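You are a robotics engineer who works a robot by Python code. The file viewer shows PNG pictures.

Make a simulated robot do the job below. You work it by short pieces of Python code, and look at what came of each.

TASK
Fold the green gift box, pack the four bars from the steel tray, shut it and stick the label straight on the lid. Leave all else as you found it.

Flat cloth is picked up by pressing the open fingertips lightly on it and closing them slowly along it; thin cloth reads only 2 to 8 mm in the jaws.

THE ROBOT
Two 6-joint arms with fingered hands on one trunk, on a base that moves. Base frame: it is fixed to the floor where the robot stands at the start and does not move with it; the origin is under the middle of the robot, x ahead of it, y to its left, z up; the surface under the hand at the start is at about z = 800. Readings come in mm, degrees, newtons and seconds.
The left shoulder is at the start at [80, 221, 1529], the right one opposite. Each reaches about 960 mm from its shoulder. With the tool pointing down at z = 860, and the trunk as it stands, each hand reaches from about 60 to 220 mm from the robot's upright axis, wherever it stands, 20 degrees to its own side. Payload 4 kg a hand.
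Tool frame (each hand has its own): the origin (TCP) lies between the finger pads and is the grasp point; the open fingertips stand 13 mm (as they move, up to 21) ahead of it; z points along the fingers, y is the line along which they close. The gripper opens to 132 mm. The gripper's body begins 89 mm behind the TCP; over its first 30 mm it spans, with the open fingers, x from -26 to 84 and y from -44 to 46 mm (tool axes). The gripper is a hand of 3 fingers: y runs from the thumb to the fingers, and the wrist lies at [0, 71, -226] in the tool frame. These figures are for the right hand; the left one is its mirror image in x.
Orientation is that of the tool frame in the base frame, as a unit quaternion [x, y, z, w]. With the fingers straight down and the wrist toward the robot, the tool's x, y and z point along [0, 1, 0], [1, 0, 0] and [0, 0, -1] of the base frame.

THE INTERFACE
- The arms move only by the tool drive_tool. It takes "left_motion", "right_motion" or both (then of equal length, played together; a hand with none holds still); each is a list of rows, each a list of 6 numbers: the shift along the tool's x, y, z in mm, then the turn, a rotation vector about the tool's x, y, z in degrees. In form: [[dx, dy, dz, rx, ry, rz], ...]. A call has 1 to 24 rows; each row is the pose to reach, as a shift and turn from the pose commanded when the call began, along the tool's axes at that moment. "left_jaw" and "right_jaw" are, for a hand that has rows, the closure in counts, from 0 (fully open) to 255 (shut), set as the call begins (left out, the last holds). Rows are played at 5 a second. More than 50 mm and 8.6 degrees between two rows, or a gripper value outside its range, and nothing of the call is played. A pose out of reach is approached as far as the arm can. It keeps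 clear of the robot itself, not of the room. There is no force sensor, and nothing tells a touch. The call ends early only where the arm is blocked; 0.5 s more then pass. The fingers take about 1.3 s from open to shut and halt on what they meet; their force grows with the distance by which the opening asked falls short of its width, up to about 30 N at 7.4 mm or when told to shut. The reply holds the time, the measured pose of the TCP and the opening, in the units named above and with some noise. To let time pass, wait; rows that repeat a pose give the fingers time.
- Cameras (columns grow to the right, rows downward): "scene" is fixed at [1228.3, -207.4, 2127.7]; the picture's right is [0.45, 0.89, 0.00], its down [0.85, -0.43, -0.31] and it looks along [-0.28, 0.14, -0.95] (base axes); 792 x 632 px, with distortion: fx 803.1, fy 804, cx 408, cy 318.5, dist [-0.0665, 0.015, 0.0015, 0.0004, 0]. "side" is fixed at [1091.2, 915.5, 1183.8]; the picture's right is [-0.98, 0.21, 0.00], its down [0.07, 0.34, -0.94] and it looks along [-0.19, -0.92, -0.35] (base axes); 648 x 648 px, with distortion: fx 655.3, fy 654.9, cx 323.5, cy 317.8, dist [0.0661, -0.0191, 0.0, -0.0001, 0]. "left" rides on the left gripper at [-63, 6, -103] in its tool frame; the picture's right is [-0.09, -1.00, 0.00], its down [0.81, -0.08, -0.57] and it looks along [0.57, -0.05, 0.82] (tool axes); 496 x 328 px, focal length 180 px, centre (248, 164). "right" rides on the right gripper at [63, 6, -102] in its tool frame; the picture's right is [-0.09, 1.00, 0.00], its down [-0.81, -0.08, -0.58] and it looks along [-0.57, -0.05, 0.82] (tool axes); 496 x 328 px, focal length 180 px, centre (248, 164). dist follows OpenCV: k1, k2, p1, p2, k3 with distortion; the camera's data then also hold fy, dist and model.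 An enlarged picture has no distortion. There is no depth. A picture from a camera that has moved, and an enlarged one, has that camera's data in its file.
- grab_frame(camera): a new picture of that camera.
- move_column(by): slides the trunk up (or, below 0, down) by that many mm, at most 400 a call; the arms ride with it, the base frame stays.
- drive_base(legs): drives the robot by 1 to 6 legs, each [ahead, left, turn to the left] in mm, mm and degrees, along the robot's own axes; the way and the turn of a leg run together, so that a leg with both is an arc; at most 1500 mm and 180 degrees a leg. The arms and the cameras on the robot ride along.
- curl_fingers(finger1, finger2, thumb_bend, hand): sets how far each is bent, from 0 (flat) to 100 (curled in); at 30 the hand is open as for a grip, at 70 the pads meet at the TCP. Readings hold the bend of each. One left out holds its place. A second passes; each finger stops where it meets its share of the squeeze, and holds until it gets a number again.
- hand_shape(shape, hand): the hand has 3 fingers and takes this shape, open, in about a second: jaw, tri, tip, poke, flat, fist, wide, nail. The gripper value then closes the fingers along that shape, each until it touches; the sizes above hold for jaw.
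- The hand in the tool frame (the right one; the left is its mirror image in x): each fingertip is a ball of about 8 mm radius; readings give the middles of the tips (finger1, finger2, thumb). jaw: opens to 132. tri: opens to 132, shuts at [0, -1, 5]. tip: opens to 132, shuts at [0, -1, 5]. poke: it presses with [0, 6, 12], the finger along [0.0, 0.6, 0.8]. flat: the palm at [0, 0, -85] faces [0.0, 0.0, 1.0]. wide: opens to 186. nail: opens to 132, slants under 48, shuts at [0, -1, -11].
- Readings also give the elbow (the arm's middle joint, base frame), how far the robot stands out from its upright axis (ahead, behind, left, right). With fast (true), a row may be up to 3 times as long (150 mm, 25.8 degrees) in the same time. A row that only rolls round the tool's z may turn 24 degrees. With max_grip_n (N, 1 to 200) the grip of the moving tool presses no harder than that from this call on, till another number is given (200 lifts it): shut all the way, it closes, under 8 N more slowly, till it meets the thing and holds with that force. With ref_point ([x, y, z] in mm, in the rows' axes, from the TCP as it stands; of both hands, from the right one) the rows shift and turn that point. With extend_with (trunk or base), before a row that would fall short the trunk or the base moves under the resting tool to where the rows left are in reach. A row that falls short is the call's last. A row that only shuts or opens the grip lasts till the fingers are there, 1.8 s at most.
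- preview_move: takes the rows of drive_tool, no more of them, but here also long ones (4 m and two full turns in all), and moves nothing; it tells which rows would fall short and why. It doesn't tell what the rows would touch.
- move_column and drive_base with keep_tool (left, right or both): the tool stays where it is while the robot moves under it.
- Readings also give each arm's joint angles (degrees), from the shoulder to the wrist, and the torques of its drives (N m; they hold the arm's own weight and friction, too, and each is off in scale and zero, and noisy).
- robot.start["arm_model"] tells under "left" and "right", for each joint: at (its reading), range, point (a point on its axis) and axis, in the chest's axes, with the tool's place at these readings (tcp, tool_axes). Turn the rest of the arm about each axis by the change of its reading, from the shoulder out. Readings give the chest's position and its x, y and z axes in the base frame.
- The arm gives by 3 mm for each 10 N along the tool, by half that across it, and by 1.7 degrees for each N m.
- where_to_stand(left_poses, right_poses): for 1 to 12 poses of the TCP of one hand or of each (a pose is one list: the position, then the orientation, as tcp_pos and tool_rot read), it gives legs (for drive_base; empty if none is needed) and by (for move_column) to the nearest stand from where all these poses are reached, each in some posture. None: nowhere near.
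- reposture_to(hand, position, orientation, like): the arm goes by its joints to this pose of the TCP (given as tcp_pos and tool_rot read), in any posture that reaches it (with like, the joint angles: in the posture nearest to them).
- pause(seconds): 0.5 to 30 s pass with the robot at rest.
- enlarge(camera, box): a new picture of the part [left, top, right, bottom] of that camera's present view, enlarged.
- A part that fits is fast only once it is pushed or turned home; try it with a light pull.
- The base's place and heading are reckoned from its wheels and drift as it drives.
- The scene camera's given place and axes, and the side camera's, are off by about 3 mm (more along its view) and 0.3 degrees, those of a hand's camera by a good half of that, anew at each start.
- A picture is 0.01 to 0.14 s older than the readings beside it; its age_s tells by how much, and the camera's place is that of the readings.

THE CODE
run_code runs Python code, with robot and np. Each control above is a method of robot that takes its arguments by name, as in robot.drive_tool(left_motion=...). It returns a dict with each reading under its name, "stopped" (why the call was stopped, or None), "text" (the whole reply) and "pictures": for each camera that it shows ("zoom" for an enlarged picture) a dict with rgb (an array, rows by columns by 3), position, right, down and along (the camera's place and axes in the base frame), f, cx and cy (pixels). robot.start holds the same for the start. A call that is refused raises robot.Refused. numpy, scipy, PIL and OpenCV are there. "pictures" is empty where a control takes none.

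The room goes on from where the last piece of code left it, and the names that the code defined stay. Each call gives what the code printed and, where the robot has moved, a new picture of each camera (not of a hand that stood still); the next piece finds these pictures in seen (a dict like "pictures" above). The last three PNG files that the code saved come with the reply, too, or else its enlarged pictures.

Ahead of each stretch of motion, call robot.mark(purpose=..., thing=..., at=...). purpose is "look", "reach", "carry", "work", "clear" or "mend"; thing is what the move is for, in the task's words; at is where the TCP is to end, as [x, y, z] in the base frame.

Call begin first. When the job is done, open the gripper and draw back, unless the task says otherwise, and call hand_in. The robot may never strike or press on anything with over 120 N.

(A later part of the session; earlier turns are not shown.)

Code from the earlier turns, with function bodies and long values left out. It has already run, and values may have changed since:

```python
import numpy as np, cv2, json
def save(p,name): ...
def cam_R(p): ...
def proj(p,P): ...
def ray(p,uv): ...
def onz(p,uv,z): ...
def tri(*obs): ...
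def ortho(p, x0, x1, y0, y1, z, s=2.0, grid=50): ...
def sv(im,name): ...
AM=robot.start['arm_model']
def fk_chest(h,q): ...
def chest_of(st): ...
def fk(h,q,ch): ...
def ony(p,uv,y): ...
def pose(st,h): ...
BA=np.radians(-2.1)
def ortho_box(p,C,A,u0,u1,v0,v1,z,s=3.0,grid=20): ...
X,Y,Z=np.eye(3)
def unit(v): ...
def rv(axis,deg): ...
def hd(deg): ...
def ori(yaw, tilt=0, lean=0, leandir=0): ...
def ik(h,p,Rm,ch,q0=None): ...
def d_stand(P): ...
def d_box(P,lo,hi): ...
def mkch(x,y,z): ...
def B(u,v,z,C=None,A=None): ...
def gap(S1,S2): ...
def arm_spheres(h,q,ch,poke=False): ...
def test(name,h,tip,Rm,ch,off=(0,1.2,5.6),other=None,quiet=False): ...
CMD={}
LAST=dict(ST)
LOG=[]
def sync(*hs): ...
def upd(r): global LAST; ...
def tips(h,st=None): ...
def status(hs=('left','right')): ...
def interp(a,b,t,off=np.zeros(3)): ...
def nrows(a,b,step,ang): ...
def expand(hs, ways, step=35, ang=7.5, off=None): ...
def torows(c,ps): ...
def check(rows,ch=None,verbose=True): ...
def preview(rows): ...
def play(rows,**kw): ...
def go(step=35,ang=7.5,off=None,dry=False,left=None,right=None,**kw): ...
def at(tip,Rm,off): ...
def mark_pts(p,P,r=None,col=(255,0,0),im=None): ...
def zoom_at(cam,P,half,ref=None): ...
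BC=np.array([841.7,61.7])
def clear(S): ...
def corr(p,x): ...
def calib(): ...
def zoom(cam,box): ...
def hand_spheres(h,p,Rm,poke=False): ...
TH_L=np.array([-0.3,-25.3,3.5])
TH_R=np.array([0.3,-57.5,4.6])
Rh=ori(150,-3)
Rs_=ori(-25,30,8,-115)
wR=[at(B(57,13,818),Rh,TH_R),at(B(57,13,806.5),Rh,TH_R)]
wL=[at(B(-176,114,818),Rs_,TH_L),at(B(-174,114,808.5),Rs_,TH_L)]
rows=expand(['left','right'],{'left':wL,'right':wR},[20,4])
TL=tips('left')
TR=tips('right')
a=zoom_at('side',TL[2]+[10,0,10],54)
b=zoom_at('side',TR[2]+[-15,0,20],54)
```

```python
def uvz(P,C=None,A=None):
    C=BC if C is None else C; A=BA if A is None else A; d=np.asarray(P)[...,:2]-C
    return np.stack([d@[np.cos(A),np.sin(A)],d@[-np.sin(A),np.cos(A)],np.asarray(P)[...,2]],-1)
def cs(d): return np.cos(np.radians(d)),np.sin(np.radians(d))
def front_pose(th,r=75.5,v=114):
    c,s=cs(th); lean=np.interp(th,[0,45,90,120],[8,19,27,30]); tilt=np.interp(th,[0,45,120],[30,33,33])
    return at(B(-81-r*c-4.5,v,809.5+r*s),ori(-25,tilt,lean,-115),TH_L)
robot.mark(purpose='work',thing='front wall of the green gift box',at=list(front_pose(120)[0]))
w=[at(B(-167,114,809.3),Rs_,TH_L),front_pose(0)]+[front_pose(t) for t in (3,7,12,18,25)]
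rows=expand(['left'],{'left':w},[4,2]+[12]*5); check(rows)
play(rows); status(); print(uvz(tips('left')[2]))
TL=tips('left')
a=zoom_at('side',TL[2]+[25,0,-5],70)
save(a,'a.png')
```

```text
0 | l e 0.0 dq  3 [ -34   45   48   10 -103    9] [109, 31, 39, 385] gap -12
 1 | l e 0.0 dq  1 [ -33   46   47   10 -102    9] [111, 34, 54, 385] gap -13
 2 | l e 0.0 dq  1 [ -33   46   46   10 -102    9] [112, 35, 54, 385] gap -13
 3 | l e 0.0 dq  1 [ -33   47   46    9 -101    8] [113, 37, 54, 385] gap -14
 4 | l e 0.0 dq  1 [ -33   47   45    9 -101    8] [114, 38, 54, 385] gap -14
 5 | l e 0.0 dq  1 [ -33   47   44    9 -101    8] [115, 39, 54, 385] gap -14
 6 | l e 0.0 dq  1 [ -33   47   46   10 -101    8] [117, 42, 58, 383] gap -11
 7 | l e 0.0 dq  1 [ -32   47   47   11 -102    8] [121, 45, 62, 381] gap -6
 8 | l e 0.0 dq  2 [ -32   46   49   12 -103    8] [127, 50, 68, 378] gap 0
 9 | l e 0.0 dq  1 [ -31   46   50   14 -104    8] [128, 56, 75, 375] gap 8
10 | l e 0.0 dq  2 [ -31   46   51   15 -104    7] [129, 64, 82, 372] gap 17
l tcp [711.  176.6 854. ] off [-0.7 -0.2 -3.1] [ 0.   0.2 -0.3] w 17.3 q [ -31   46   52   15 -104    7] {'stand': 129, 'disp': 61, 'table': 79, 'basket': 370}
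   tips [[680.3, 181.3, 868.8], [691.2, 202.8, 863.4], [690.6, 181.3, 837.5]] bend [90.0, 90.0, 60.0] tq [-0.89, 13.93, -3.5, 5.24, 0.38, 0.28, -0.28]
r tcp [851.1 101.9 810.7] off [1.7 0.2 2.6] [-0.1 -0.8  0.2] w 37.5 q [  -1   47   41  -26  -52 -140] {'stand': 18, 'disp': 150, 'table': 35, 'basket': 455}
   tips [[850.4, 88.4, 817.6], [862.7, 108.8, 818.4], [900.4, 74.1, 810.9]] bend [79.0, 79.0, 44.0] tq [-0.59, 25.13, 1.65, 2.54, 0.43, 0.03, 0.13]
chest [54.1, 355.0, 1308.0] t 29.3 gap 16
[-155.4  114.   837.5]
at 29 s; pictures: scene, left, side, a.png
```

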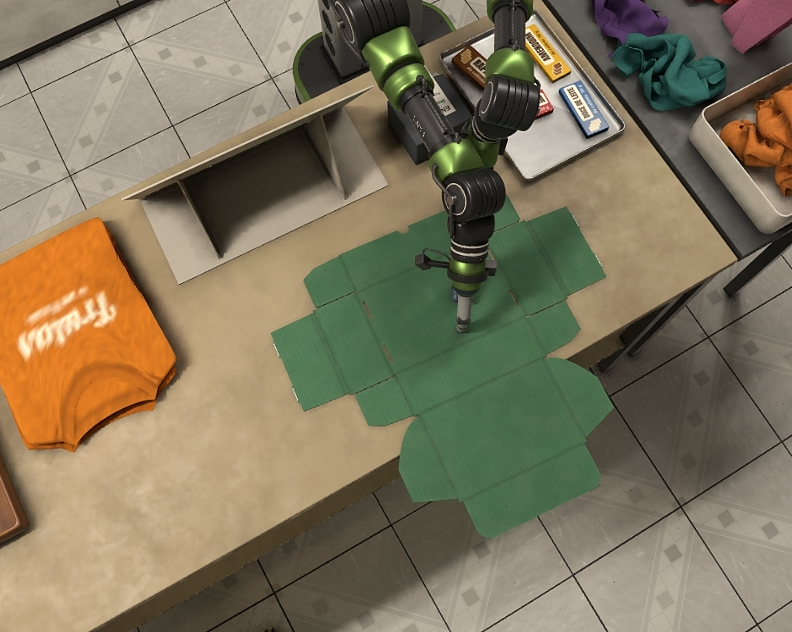

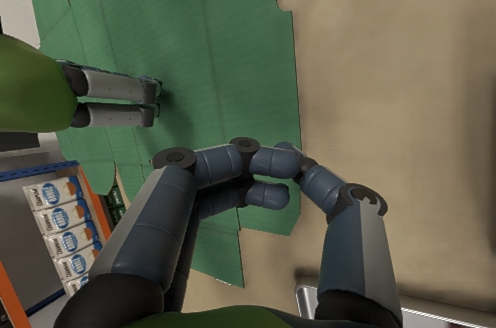

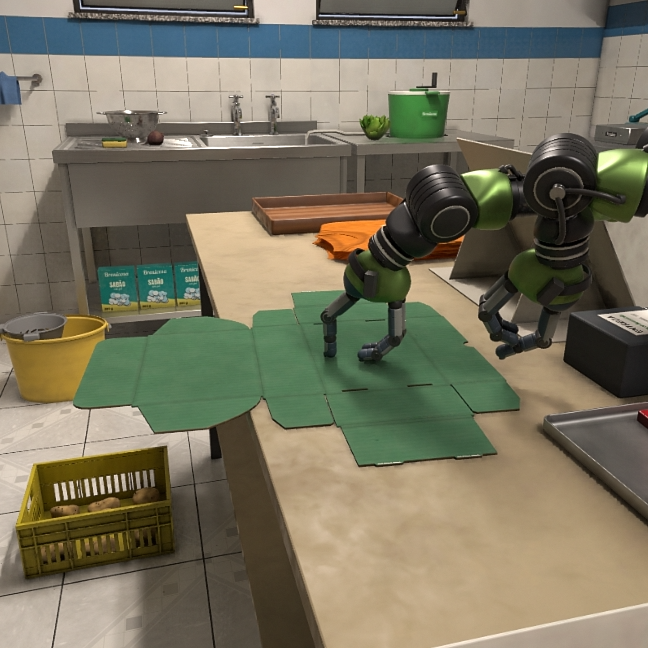

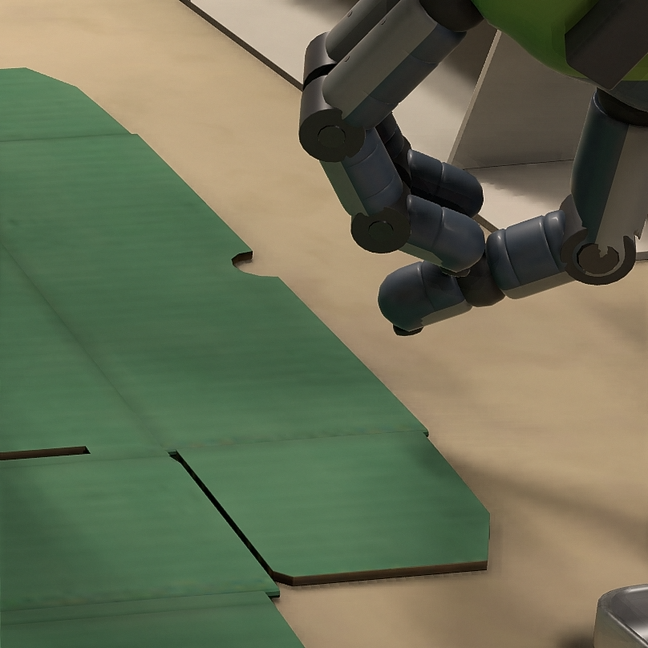

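```python
r=robot.grab_frame(camera='side'); print(r['text'][:900])
TL=tips('left')
a=zoom_at('side',TL[2],25); save(a,'a.png')
zl=zoom('left',[250,110,350,176]); save(zl,'b.png')
sv(ortho_box(zoom('scene',[250,170,640,550]),BC,BA,-180,180,-305,305,802.5,2.0),'c.png')
```

```text
taken
at 29 s; pictures: a.png, b.png, c.png
```

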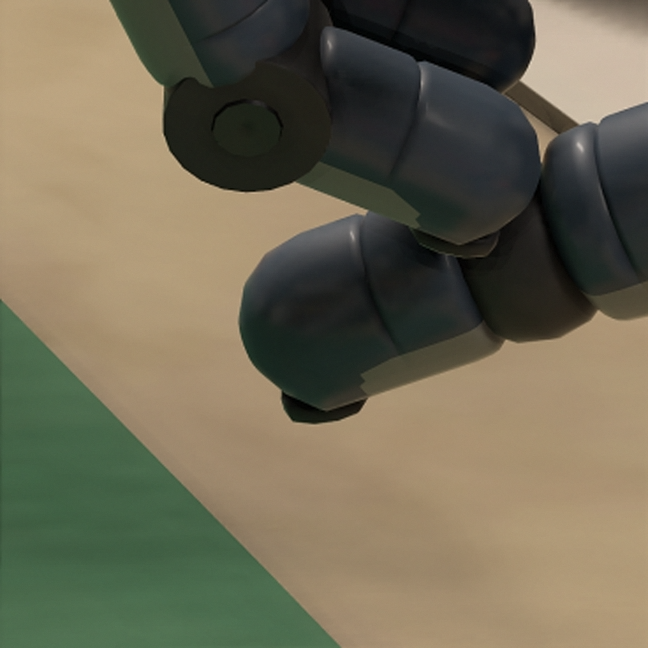

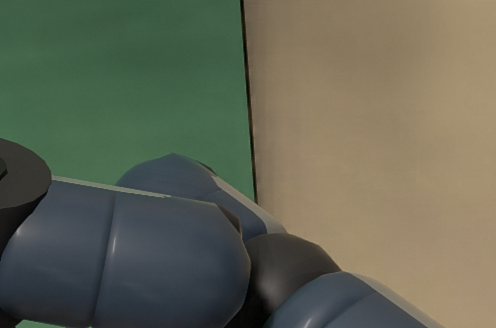

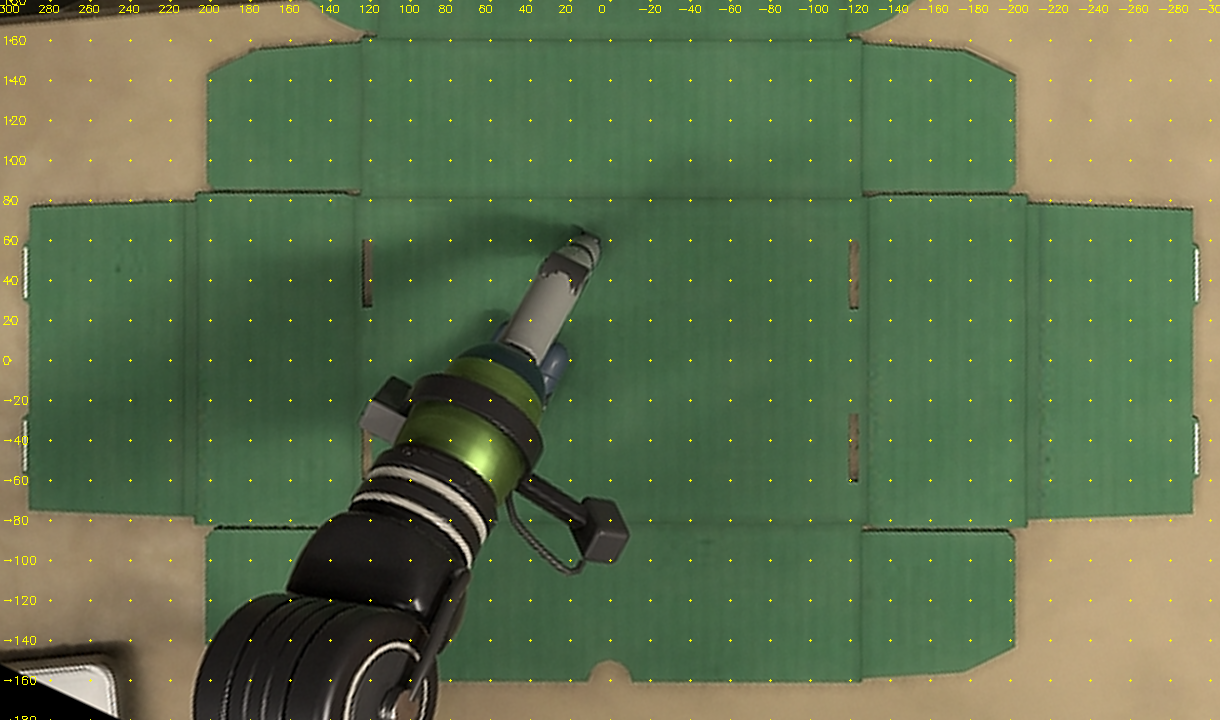

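```python
def check(rows,ch=None,verbose=False):
    ch=ch or chest_of(LAST); q={h:np.array(LAST[h+'_joint angles'],float) for h in ('left','right')}
    n=len(next(iter(rows.values()))); S={h:arm_spheres(h,q[h],ch) for h in q}; W={'err':0,'gap':999,'dq':0}
    for i in range(n):
        line=f'{i:2d}'
        for h in rows:
            qq,e=ik(h,*rows[h][i],ch,q[h]); dq=np.abs(qq-q[h]).max(); q[h]=qq; S[h]=arm_spheres(h,qq,ch); c=clear(S[h])
            W['err']=max(W['err'],round(e,1)); W['dq']=max(W['dq'],int(dq))
            for k in c: W[k]=min(W.get(k,999),c[k])
            line+=f' | {h[0]} e{e:4.1f} dq{dq:3.0f} {np.round(qq[[0,1,3,4,5,6]]).astype(int)} {list(c.values())}'
        g=gap(S['left'],S['right']); W['gap']=min(W['gap'],g)
        if verbose: print(line,'gap',g)
    print('rows',n,W); return W
def safe(rows,gapmin=3,cl=5,verbose=False,**kw):
    W=check(rows,verbose=verbose)
    if W['err']>1 or W['gap']<gapmin or min(W[k] for k in ('stand','disp','table','basket'))<cl or W['dq']>25:
        if not verbose: check(rows,verbose=True)
        print('NOT PLAYED'); return None
    return play(rows,**kw)
def path(step=35,ang=7.5,off=None,left=None,right=None):
    ways={h:w for h,w in (('left',left),('right',right)) if w is not None}
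    return expand(list(ways),ways,step,ang,off)
Rs_=ori(-25,30,15,-115)
robot.mark(purpose='mend',thing='front wall of the green gift box',at=list(at(B(-155,114,807.5),Rs_,TH_L)[0]))
w=[at(B(-171,114,820),Rs_,TH_L),at(B(-171,114,807.5),Rs_,TH_L),at(B(-155,114,807.5),Rs_,TH_L)]
safe(path([15,6,3],left=w),gapmin=0); status(); print(uvz(tips('left')[2]))
TL=tips('left')
a=zoom_at('side',TL[2]+[5,0,0],40); save(a,'a.png')
sv(ortho_box(zoom('scene',[250,170,640,550]),BC,BA,-180,180,-305,305,802.5,2.0),'c.png')
```

```text
rows 11 {'err': 0, 'gap': 7, 'dq': 1, 'stand': 128, 'disp': 33, 'table': 50, 'basket': 361}
l tcp [708.3 177.2 825. ] off [-2.8  0.5  2.4] [-0.   0.8 -0.4] w 16.7 q [ -30   48   42   16 -100    5] {'stand': 144, 'disp': 46, 'table': 50, 'basket': 360}
   tips [[678.3, 182.2, 841.0], [689.2, 203.7, 835.2], [690.4, 181.6, 810.2]] bend [90.0, 90.0, 61.0] tq [0.96, 11.18, -4.2, 4.45, -0.86, 1.89, -0.06]
r tcp [849.  102.9 809.4] off [-0.4  1.2  1.3] [-0.1 -0.8  0.4] w 39.0 q [  -1   48   40  -26  -51 -140] {'stand': 18, 'disp': 151, 'table': 33, 'basket': 454}
   tips [[848.4, 89.4, 816.4], [860.6, 109.9, 817.1], [899.7, 73.4, 809.5]] bend [79.0, 79.0, 43.0] tq [-0.11, 25.27, 1.78, 2.73, 0.17, -0.57, 0.03]
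chest [53.2, 355.5, 1306.5] t 32.0 gap 7
[-155.6  114.3  810.2]
at 32 s; pictures: scene, left, side, a.png, c.png
```

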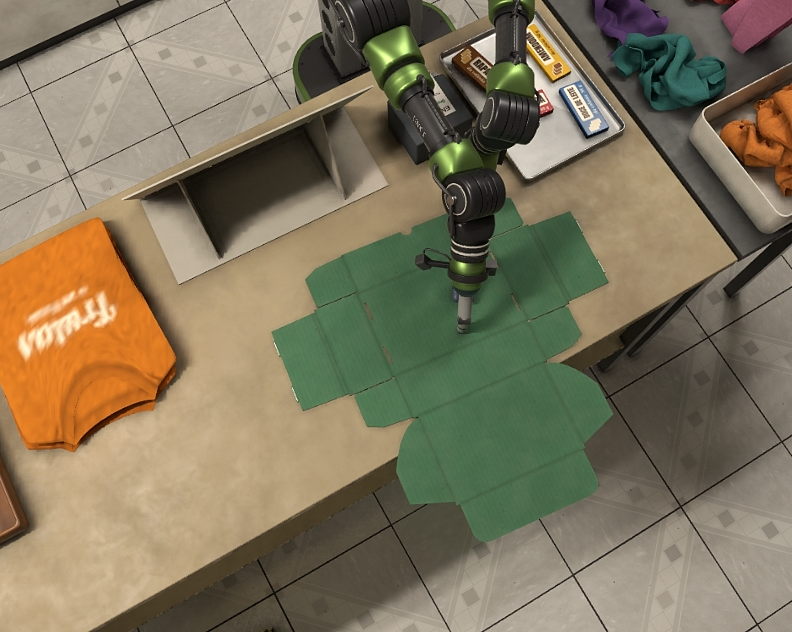

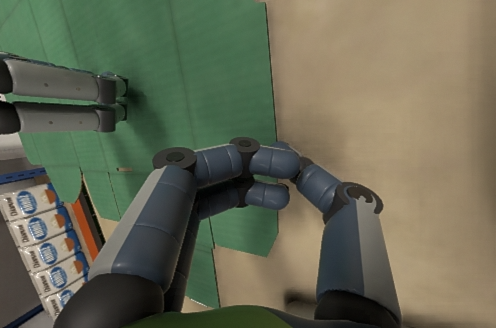

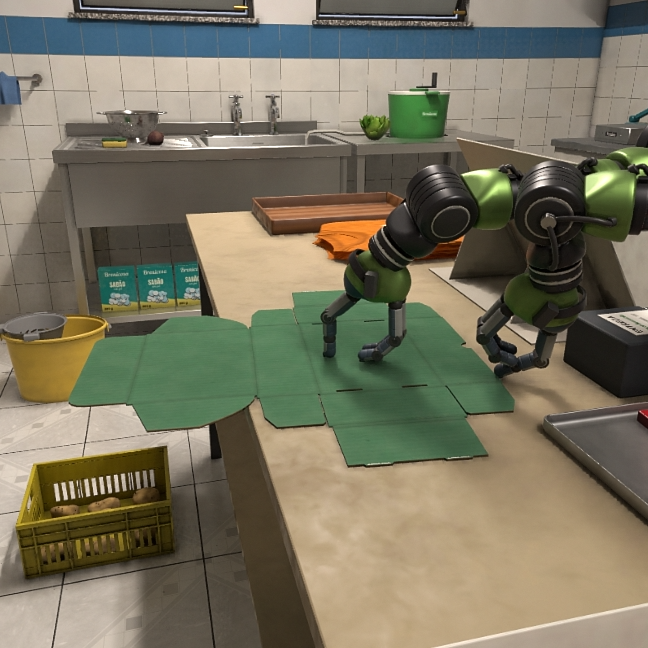

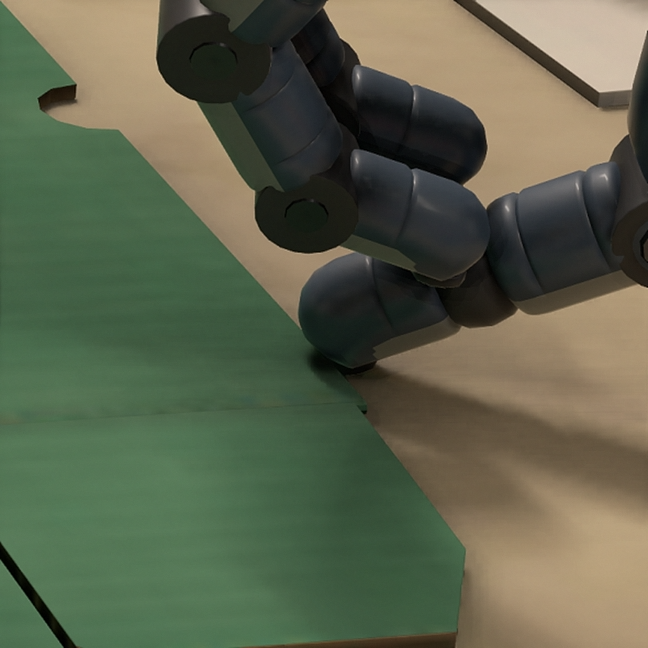

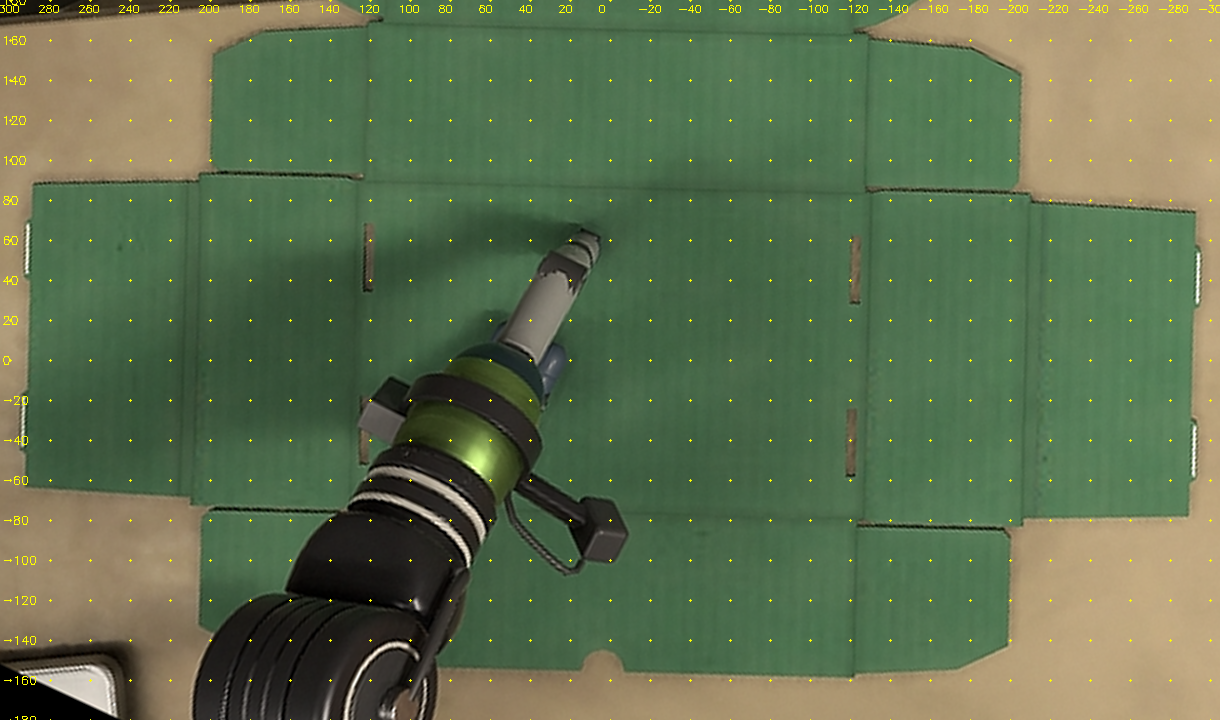

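```python
def rebox(du,dv,da):
    global BC,BA
    BC=B(du,dv,0)[:2]; BA=BA+np.radians(da); print('box',BC,np.degrees(BA))
rebox(5.7,-0.5,-1.33)
def shift(h,d,Rm=None): return CMD[h][0]+np.array(d,float),(CMD[h][1] if Rm is None else Rm)
robot.mark(purpose='work',thing='front wall of the green gift box',at=list(CMD['left'][0]+[4,0,13]))
U=hd(np.degrees(BA))
wl=[shift('left',U*a+Z*b) for a,b in ((0,0),(1.5,1.5),(2.5,4),(3.2,7),(3.8,10),(4.4,13))]
wr=[shift('right',[0,0,-3])]*6
safe(path(10,left=wl,right=wr),gapmin=0); status(); print(uvz(tips('left')[2]))
TL=tips('left')
a=zoom_at('side',TL[2]+[5,0,0],40); save(a,'a.png')
```

```text
box [847.4  61. ] -3.4300000000000006
rows 6 {'err': 0, 'gap': 9, 'dq': 2, 'stand': 16, 'disp': 47, 'table': 31, 'basket': 361}
l tcp [714.3 176.5 835. ] off [-1.2  0.  -0.6] [-0.2  0.1 -0.2] w 13.9 q [ -30   48   43   16 -100    5] {'stand': 143, 'disp': 55, 'table': 60, 'basket': 364}
   tips [[683.4, 182.3, 851.0], [694.9, 202.9, 844.9], [699.4, 180.5, 825.1]] bend [90.0, 90.0, 61.0] tq [-0.74, 13.82, -4.07, 5.59, 0.48, 0.14, -0.23]
r tcp [852.9 102.7 809.6] off [3.5 1.  4.5] [-0.2 -1.   0.5] w 39.1 q [  -1   47   41  -27  -51 -140] {'stand': 17, 'disp': 149, 'table': 33, 'basket': 454}
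   tips [[852.3, 89.2, 816.6], [864.4, 109.7, 817.3], [903.4, 73.3, 811.2]] bend [79.0, 79.0, 43.0] tq [1.56, 22.7, 1.6, 1.94, 0.19, -0.62, 0.0]
chest [54.5, 355.1, 1306.6] t 33.8 gap 8
[-154.9  110.5  825.1]
at 34 s; pictures: scene, left, side, a.png
```

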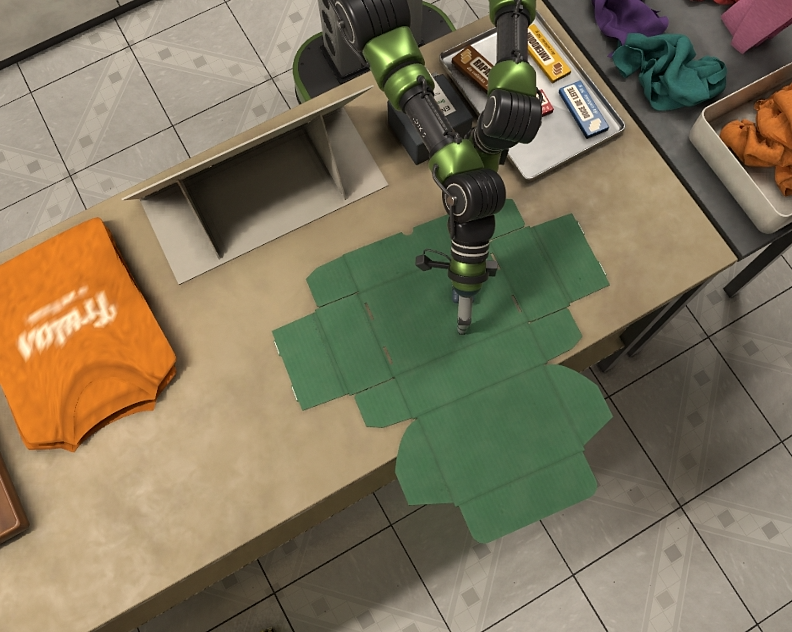

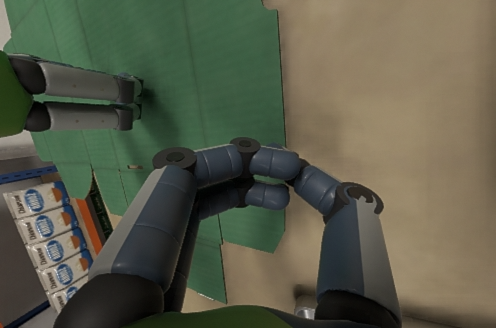

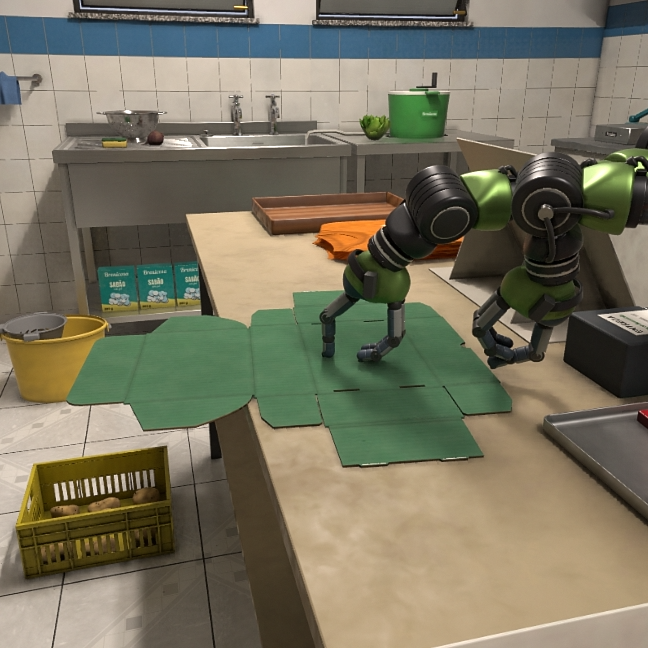

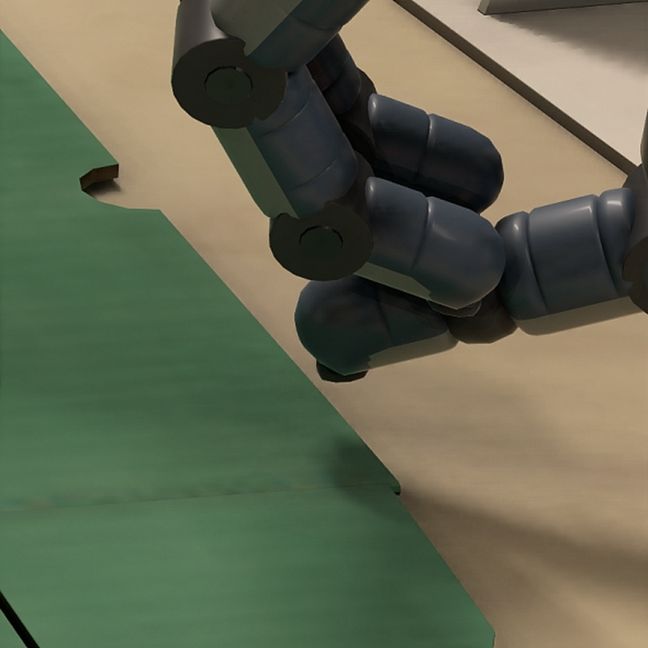

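```python
a=zoom_at('side',B(-130,190,802),54); save(a,'a.png')
print(LAST['left_fingertips'])
sv(ortho_box(zoom('scene',[250,170,640,550]),BC,BA,-180,180,-305,305,802.5,2.0),'c.png')
save(zoom('left',[200,0,400,132]),'b.png')
```

```text
[[-11.8, -19.7, -26.8], [12.5, -18.1, -26.2], [0.0, -18.3, 1.3]]
at 34 s; pictures: a.png, c.png, b.png
```

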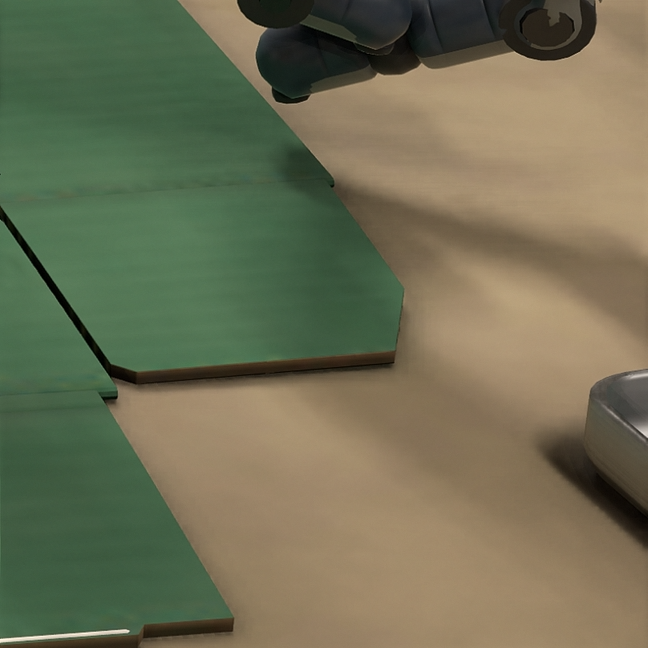

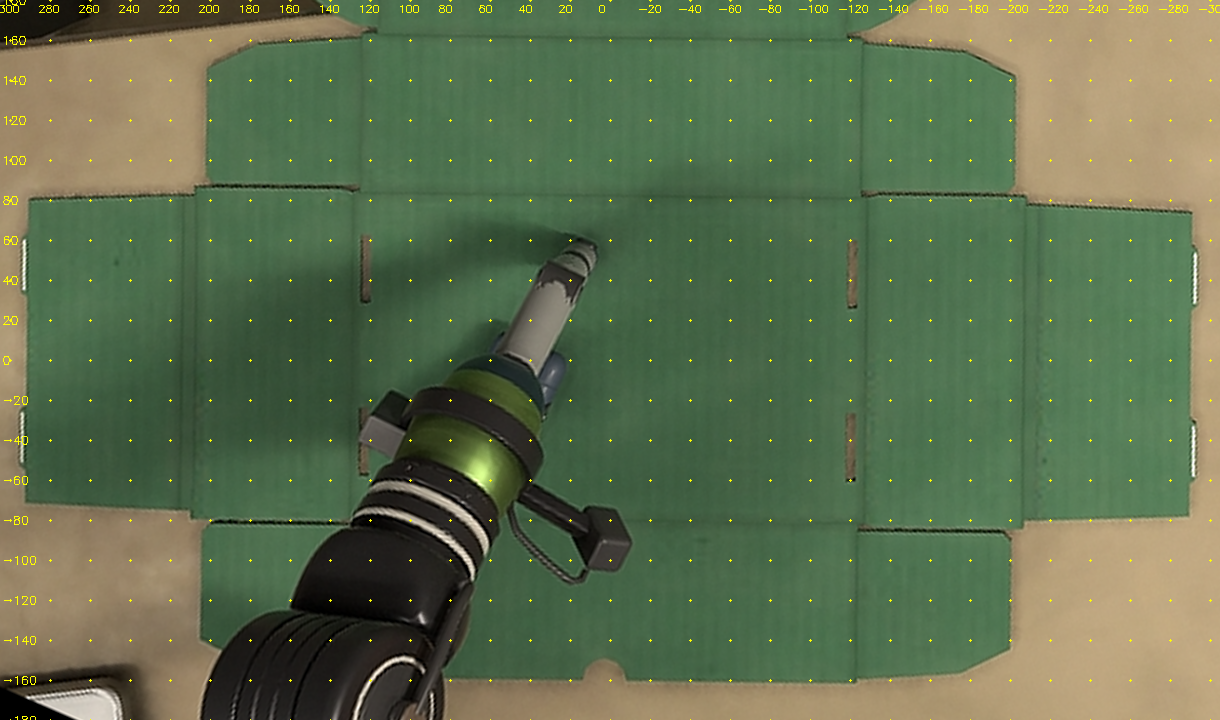

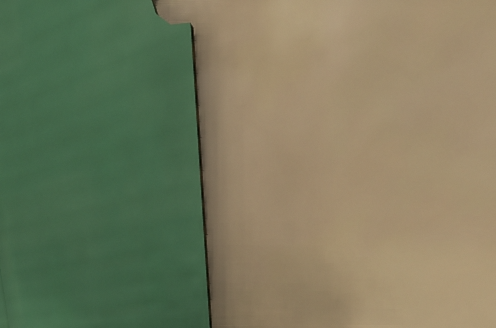

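```python
rebox(1.9,0.6,-0.55)
upd(robot.pause(seconds=0.5)); status(); print(LAST['left_fingertips'],LAST['right_fingertips'])
for r in LOG[1:]: print(r['left_fingertips'][2],r['right_fingertips'][2],r['left_tcp_pos'],r['right_tcp_pos'])
```

```text
box [849.3  61.5] -3.9800000000000004
l tcp [714.  176.5 834.8] off [-1.5  0.  -0.8] [-0.1  0.1 -0.2] w 17.3 q [ -30   48   43   16 -100    5] {'stand': 144, 'disp': 54, 'table': 59, 'basket': 363}
   tips [[683.1, 182.3, 850.8], [694.6, 202.9, 844.8], [693.7, 181.1, 818.7]] bend [90.0, 90.0, 60.0] tq [0.26, 14.88, -3.4, 5.13, 0.59, 0.16, -0.34]
r tcp [852.9 102.6 809.6] off [3.5 0.9 4.5] [-0.2 -1.   0.5] w 39.1 q [  -1   47   41  -26  -51 -140] {'stand': 17, 'disp': 149, 'table': 33, 'basket': 454}
   tips [[852.3, 89.1, 816.6], [864.4, 109.6, 817.3], [903.4, 73.2, 811.2]] bend [79.0, 79.0, 43.0] tq [1.06, 22.95, 1.71, 1.7, 0.04, -0.71, 0.0]
chest [54.4, 355.1, 1306.6] t 34.3 gap 8
[[-11.8, -19.7, -26.8], [12.5, -18.1, -26.2], [-0.1, -26.0, 4.3]] [[12.0, -6.6, -6.6], [-11.8, -7.1, -7.2], [0.7, -58.4, 2.5]]
[-0.2, -24.5, 3.1] [0.5, -57.5, 4.6] [690.2, 176.0, 826.1] [850.5, 102.2, 811.4]
[-0.3, -26.4, 3.9] [-0.4, -56.5, 3.5] [711.0, 176.6, 854.0] [851.1, 101.9, 810.7]
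[0.4, -23.2, 4.4] [0.6, -58.5, 3.8] [708.3, 177.2, 825.0] [849.0, 102.9, 809.4]
[0.0, -18.3, 1.3] [0.7, -58.4, 2.5] [714.3, 176.5, 835.0] [852.9, 102.7, 809.6]
at 34 s; pictures: scene, left, side
```

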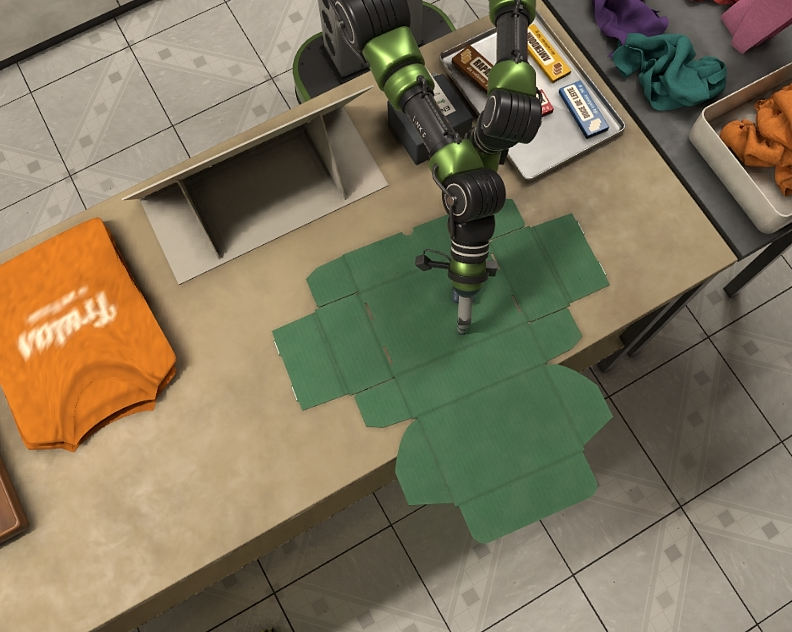

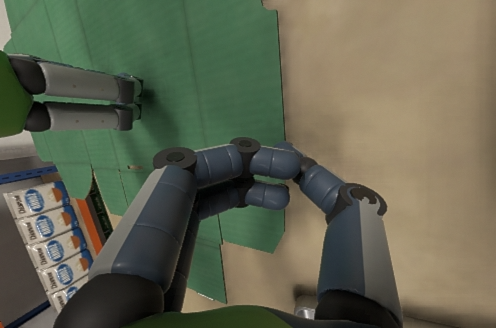

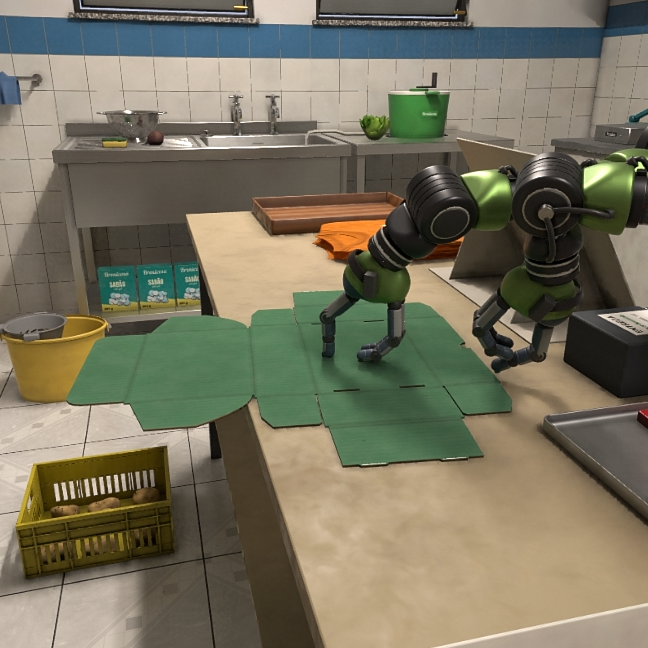

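```python
U=hd(np.degrees(BA)); vs=113
robot.mark(purpose='mend',thing='front wall of the green gift box',at=list(at(B(-154,vs,814),Rs_,TH_L)[0]))
wl=[at(B(-170,vs,816),Rs_,TH_L),at(B(-170,vs,808),Rs_,TH_L),at(B(-155,vs,808),Rs_,TH_L)]
wr=[shift('right',[0,0,-3]),shift('right',[0,0,-5.5]),shift('right',[0,0,-5.5])]
safe(path([15,6,4],left=wl,right=wr),gapmin=-5); status(); print(uvz(tips('left')[2]),LAST['left_fingertips'][2])
a=zoom_at('side',B(-150,150,806),45)
wl=[at(B(-154.5,vs,811),Rs_,TH_L),at(B(-154,vs,814),Rs_,TH_L),at(B(-153.5,vs,817),Rs_,TH_L)]
safe(path(6,left=wl),gapmin=-5); status(); print(uvz(tips('left')[2]),LAST['left_fingertips'][2])
b=zoom_at('side',B(-150,150,806),45)
sv(np.hstack([a['rgb'],b['rgb']]).astype(np.uint8),'a.png')
```

```text
rows 7 {'err': 0, 'gap': 10, 'dq': 4, 'stand': 16, 'disp': 44, 'table': 25, 'basket': 357}
l tcp [719.4 180.  827.3] off [-3.2 -0.4  4.2] [-0.   0.8 -0.4] w 17.5 q [-30  51  37  16 -98   4] {'stand': 151, 'disp': 55, 'table': 54, 'basket': 358}
   tips [[688.7, 185.9, 843.7], [700.3, 206.5, 837.5], [697.4, 185.8, 811.3]] bend [90.0, 90.0, 58.0] tq [0.96, 12.85, -3.83, 4.16, -0.67, 2.03, 0.01]
r tcp [851.8 102.7 806.9] off [2.4 1.  7.3] [-0.5 -1.9  0.3] w 40.3 q [  -1   47   40  -28  -50 -138] {'stand': 20, 'disp': 151, 'table': 31, 'basket': 453}
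   tips [[851.1, 89.2, 813.9], [863.2, 109.7, 814.8], [904.1, 72.5, 809.7]] bend [79.0, 79.0, 43.0] tq [0.61, 18.32, 1.74, -0.4, 0.84, -1.38, 0.08]
chest [49.4, 355.3, 1307.8] t 36.2 gap 7
[-160.1  113.5  811.3] [0.3, -27.6, 3.5]
rows 3 {'err': 0, 'gap': 7, 'dq': 1, 'stand': 153, 'disp': 59, 'table': 53, 'basket': 358}
l tcp [724.  178.3 832. ] off [-0.1 -2.  -0.1] [-0.   0.1 -0.2] w 17.8 q [-30  50  39  16 -98   4] {'stand': 152, 'disp': 62, 'table': 59, 'basket': 360}
   tips [[693.1, 184.1, 848.0], [704.6, 204.7, 842.0], [702.2, 184.1, 815.7]] bend [90.0, 90.0, 59.0] tq [-0.17, 14.05, -4.53, 4.72, 0.45, -0.03, -0.29]
r tcp [853.7 103.6 807.1] off [4.3 1.9 7.5] [-0.6 -1.9  0.5] w 41.9 q [  -1   47   40  -28  -50 -139] {'stand': 19, 'disp': 151, 'table': 32, 'basket': 452}
   tips [[853.0, 90.1, 814.1], [865.1, 110.6, 815.0], [907.6, 72.8, 810.9]] bend [79.0, 79.0, 43.0] tq [0.69, 17.57, 1.57, -0.14, 0.77, -1.68, 0.03]
chest [54.0, 356.0, 1308.3] t 37.7 gap 7
[-155.3  112.1  815.7] [0.3, -27.6, 3.5]
at 38 s; pictures: scene, left, side, a.png
```

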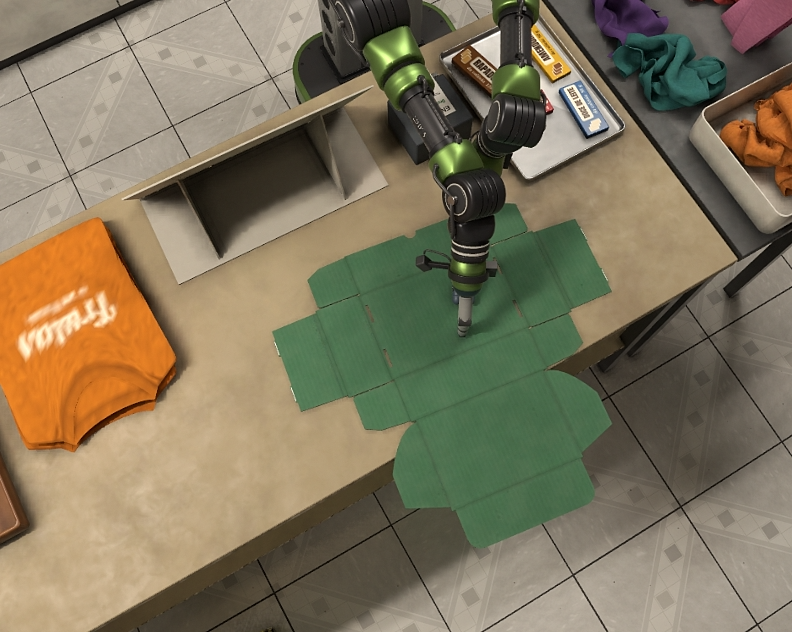

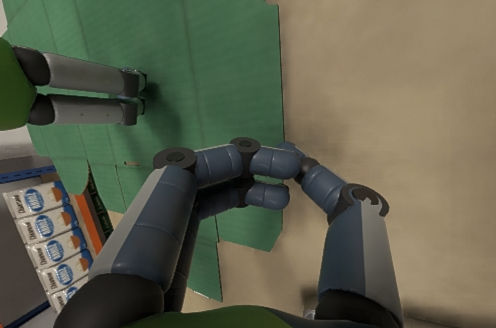

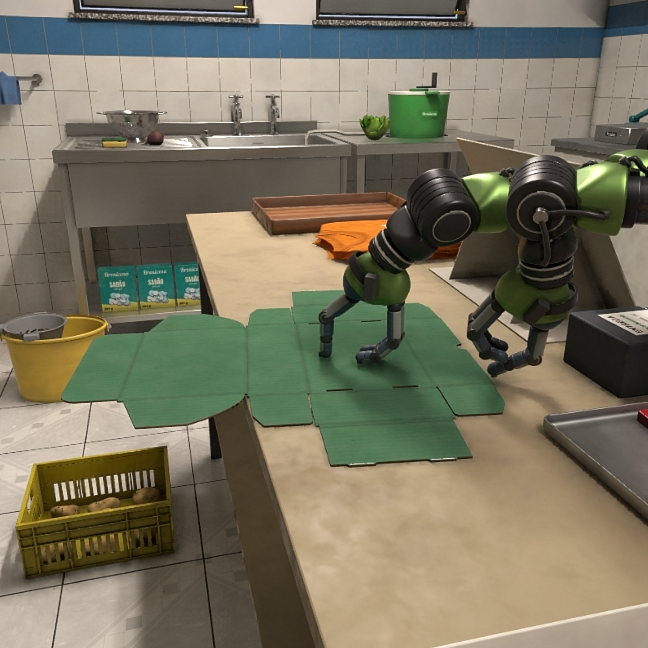

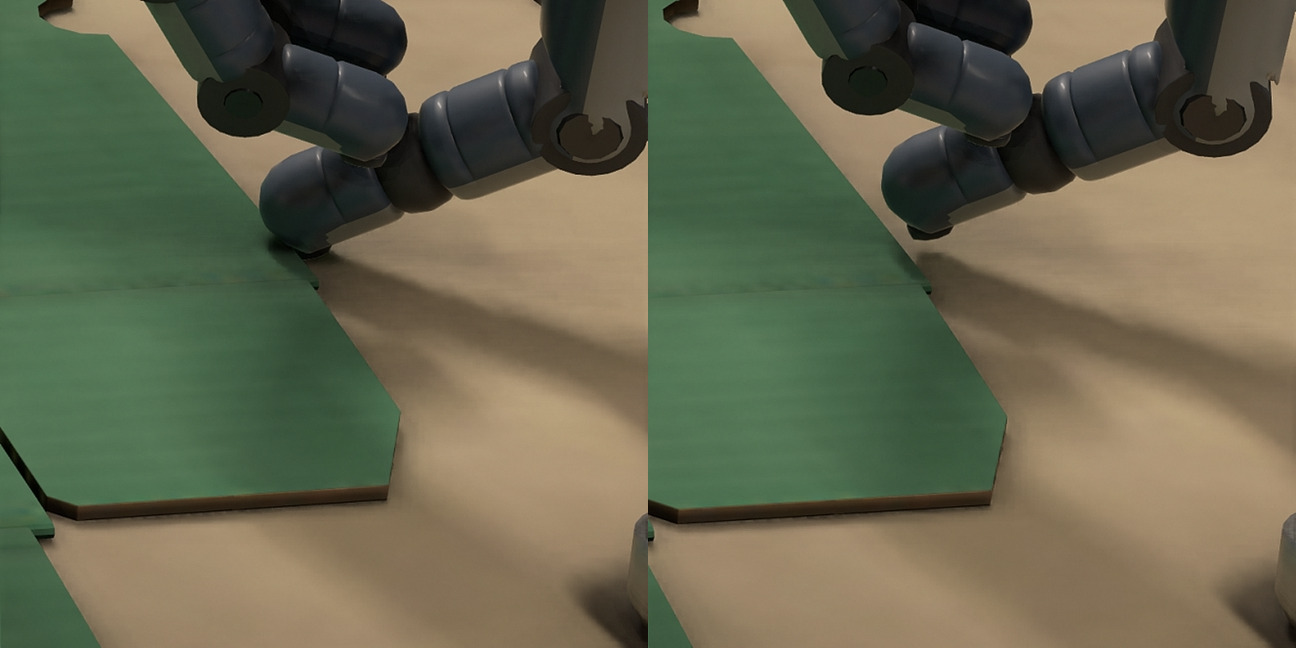

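```python
def jac(h,st,P):
    q=st[h+'_joint angles']; p,Rm,pts,Rs=fk_chest(h,q); c0,A=chest_of(st); pts=pts@A.T+c0+np.array([3,.4,-3]); J=[]
    for i in (0,1,3,4,5,6):
        ax=A@(Rs[i]@np.array(AM[h]['axis'][i])); J.append(np.cross(ax,(P-pts[i])/1000))
    return np.array(J)
def force(h,st,base,P=None):
    P=tips(h,st)[2] if P is None else P
    d=(np.array(st[h+'_joint torques'])-np.array(base))[[0,1,3,4,5,6]]; w=np.array([1/1.,1/1.2,1/.6,1/.15,1/.15,1/.08])
    F,res,_,_=np.linalg.lstsq(jac(h,st,P)*w[:,None],d*w,rcond=None); return F,(jac(h,st,P)@F-d)
bl=[-0.2,14.3,-4,4.9,.48,.12,-.29]; br=[0.4,31.9,1.5,4.68,-0.48,0.7,0.1]
for i,r in enumerate(LOG[1:]): print(i+1,'L',*force('left',r,bl),'R',*force('right',r,br))
zs2=zoom('scene',[250,170,640,560])
sv(ortho_box(zs2,BC,BA,-180,180,-305,305,802.5,2.0),'c.png')
TR=tips('right'); save(zoom_at('side',TR[2],30),'a.png'); save(zoom('right',[110,110,230,190]),'b.png')
```

```text
1 L [ 0.8 -0.6 -3.1] [-0.1 -0.4  0.2  0.1  0.   0.1] R [ 2.1  1.6 -8.3] [ 0.   2.3 -0.9 -0.  -0.   0. ]
2 L [ 0.7 -0.3 -0.4] [ 0.8  0.5 -0.3  0.   0.  -0. ] R [-0.6  1.9 -6. ] [-0.5  1.9 -0.8 -0.1 -0.   0. ]
3 L [ 8.7 -2.  -9.1] [ 1.1  1.1 -0.7  0.2  0.   0.1] R [-4.4  1.5 -3.4] [-0.4  1.9 -0.8 -0.  -0.   0. ]
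4 L [0.1 0.2 0.5] [ 0.7  0.8 -0.5 -0.  -0.  -0.1] R [-2.4  0.1 -7.2] [-1.1  2.5 -1.2 -0.1 -0.   0. ]
5 L [ 8.9 -2.2 -8.9] [ 1.  -0.3 -0.   0.1  0.  -0. ] R [ -3.7   1.6 -11.5] [-1.2  2.8 -1.4 -0.1  0.  -0. ]
6 L [-0.5  0.4  0. ] [-0. -0.  0.  0.  0.  0.] R [ -5.7   1.6 -10.4] [-1.2  3.5 -1.6 -0.1 -0.  -0. ]
at 38 s; pictures: c.png, a.png, b.png
```

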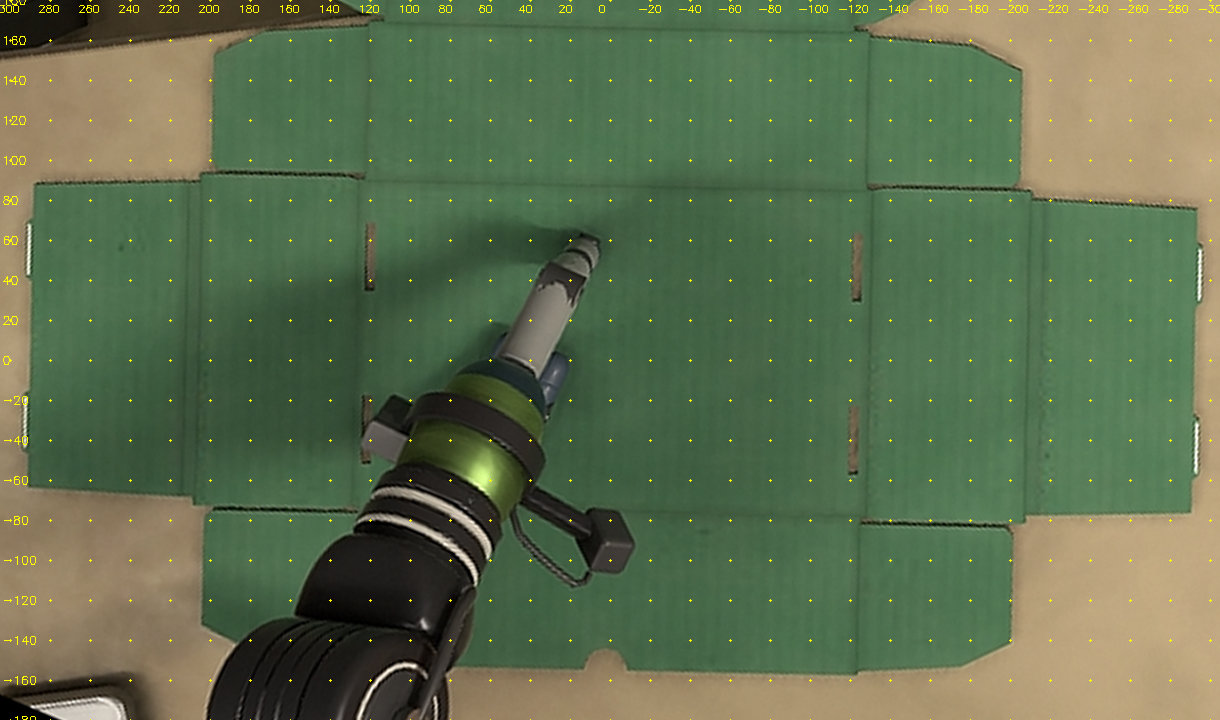

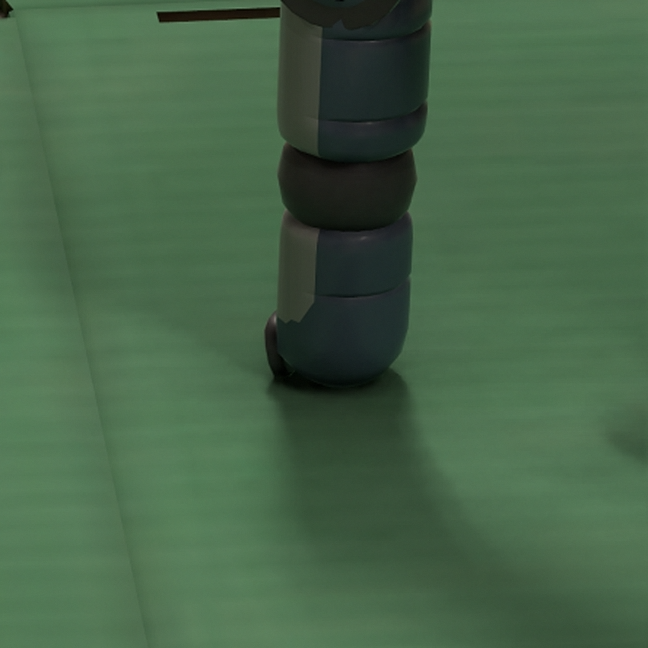

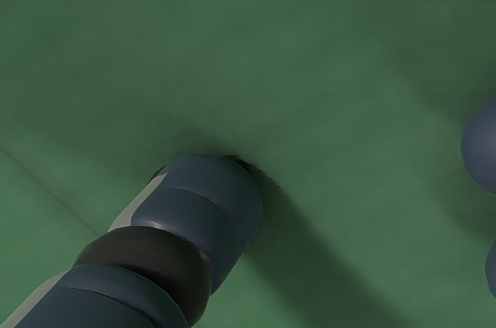

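```python
rebox(6.0,-0.6,-1.17)
robot.mark(purpose='mend',thing='green gift box blank, slid out of place',at=list(B(-4,60,812)))
# left backs off and turns side-on while right lifts and opens
TH2=np.array([0,-71.,4.3])
pL=CMD['left'][0]+CMD['left'][1]@TH_L
wl=[at(pL+[-12,12,25],ori(-15,26,15,-105),TH_L),at([700,262,850],ori(90,0,0),TH_L)]
Ro=ori(150,0.4); cR=B(0,36,0)
wr=[shift('right',[0,0,16]),(np.r_[cR[:2],822],Ro)]
rows=path([15,30],left=wl,right=wr,off={'left':TH_L})
W=check(rows,verbose=True)
```

```text
box [855.3  60.5] -5.150000000000001
 0 | l e 0.0 dq  6 [ -29   49   45   17 -103   10] [148, 65, 73, 362] | r e 0.0 dq  2 [   0   48   39  -26  -52 -139] [17, 156, 33, 456] gap 18
 1 | l e 0.0 dq  6 [ -29   47   49   18 -106   16] [143, 70, 88, 364] | r e 0.0 dq  2 [   0   48   41  -26  -53 -140] [17, 154, 41, 458] gap 25
 2 | l e 0.0 dq  7 [ -29   47   50   21 -106   23] [151, 72, 90, 359] | r e 0.0 dq  1 [   0   48   40  -26  -53 -140] [17, 157, 42, 459] gap 28
 3 | l e 0.0 dq  7 [ -28   47   50   24 -106   31] [159, 74, 90, 353] | r e 0.0 dq  1 [   0   49   39  -25  -53 -141] [16, 159, 42, 460] gap 26
 4 | l e 0.0 dq  7 [ -28   46   51   26 -105   38] [168, 76, 89, 348] | r e 0.0 dq  1 [   0   49   39  -25  -53 -141] [15, 162, 43, 461] gap 26
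 5 | l e 0.0 dq  7 [ -27   46   52   29 -104   45] [168, 79, 88, 342] | r e 0.0 dq  1 [   0   50   38  -25  -53 -141] [15, 164, 44, 462] gap 29
 6 | l e 0.0 dq  7 [ -26   45   53   31 -103   52] [167, 82, 87, 336] | r e 0.0 dq  1 [   0   50   37  -25  -53 -141] [14, 167, 44, 463] gap 33
 7 | l e 0.0 dq  7 [ -26   45   54   33 -102   59] [168, 86, 86, 329] | r e 0.0 dq  1 [   0   51   36  -25  -52 -141] [14, 169, 45, 464] gap 34
 8 | l e 0.0 dq  7 [ -25   44   55   34 -100   66] [170, 89, 84, 323] | r e 0.0 dq  1 [   0   51   36  -25  -52 -141] [14, 171, 45, 465] gap 35
 9 | l e 0.0 dq  7 [-25  44  56  35 -98  73] [172, 93, 83, 317] | r e 0.0 dq  1 [   0   52   35  -25  -52 -141] [14, 173, 46, 467] gap 39
10 | l e 0.0 dq  7 [-24  43  57  37 -97  80] [176, 97, 83, 311] | r e 0.0 dq  1 [   0   52   34  -24  -52 -141] [14, 176, 47, 468] gap 46
11 | l e 0.0 dq  7 [-23  42  58  37 -95  87] [180, 101, 82, 305] | r e 0.0 dq  1 [   0   53   33  -24  -52 -141] [15, 178, 47, 469] gap 54
12 | l e 0.0 dq  7 [-23  42  60  38 -93  94] [186, 106, 81, 299] | r e 0.0 dq  1 [   0   53   32  -24  -52 -141] [15, 181, 48, 470] gap 64
13 | l e 0.0 dq  7 [-22  41  61  38 -91 101] [192, 110, 81, 293] | r e 0.0 dq  1 [   1   54   31  -24  -51 -141] [16, 183, 49, 471] gap 70
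14 | l e 0.0 dq  7 [-22  40  62  38 -89 107] [200, 114, 56, 288] | r e 0.0 dq  1 [   1   55   30  -24  -51 -141] [17, 186, 49, 472] gap 72
15 | l e 0.0 dq  7 [-21  39  63  37 -87 114] [208, 114, 56, 283] | r e 0.0 dq  1 [   1   55   29  -24  -51 -141] [19, 189, 50, 473] gap 76
rows 16 {'err': 0, 'gap': 18, 'dq': 7, 'stand': 14, 'disp': 65, 'table': 33, 'basket': 283}
at 38 s; pictures: none, as the robot has not moved
```

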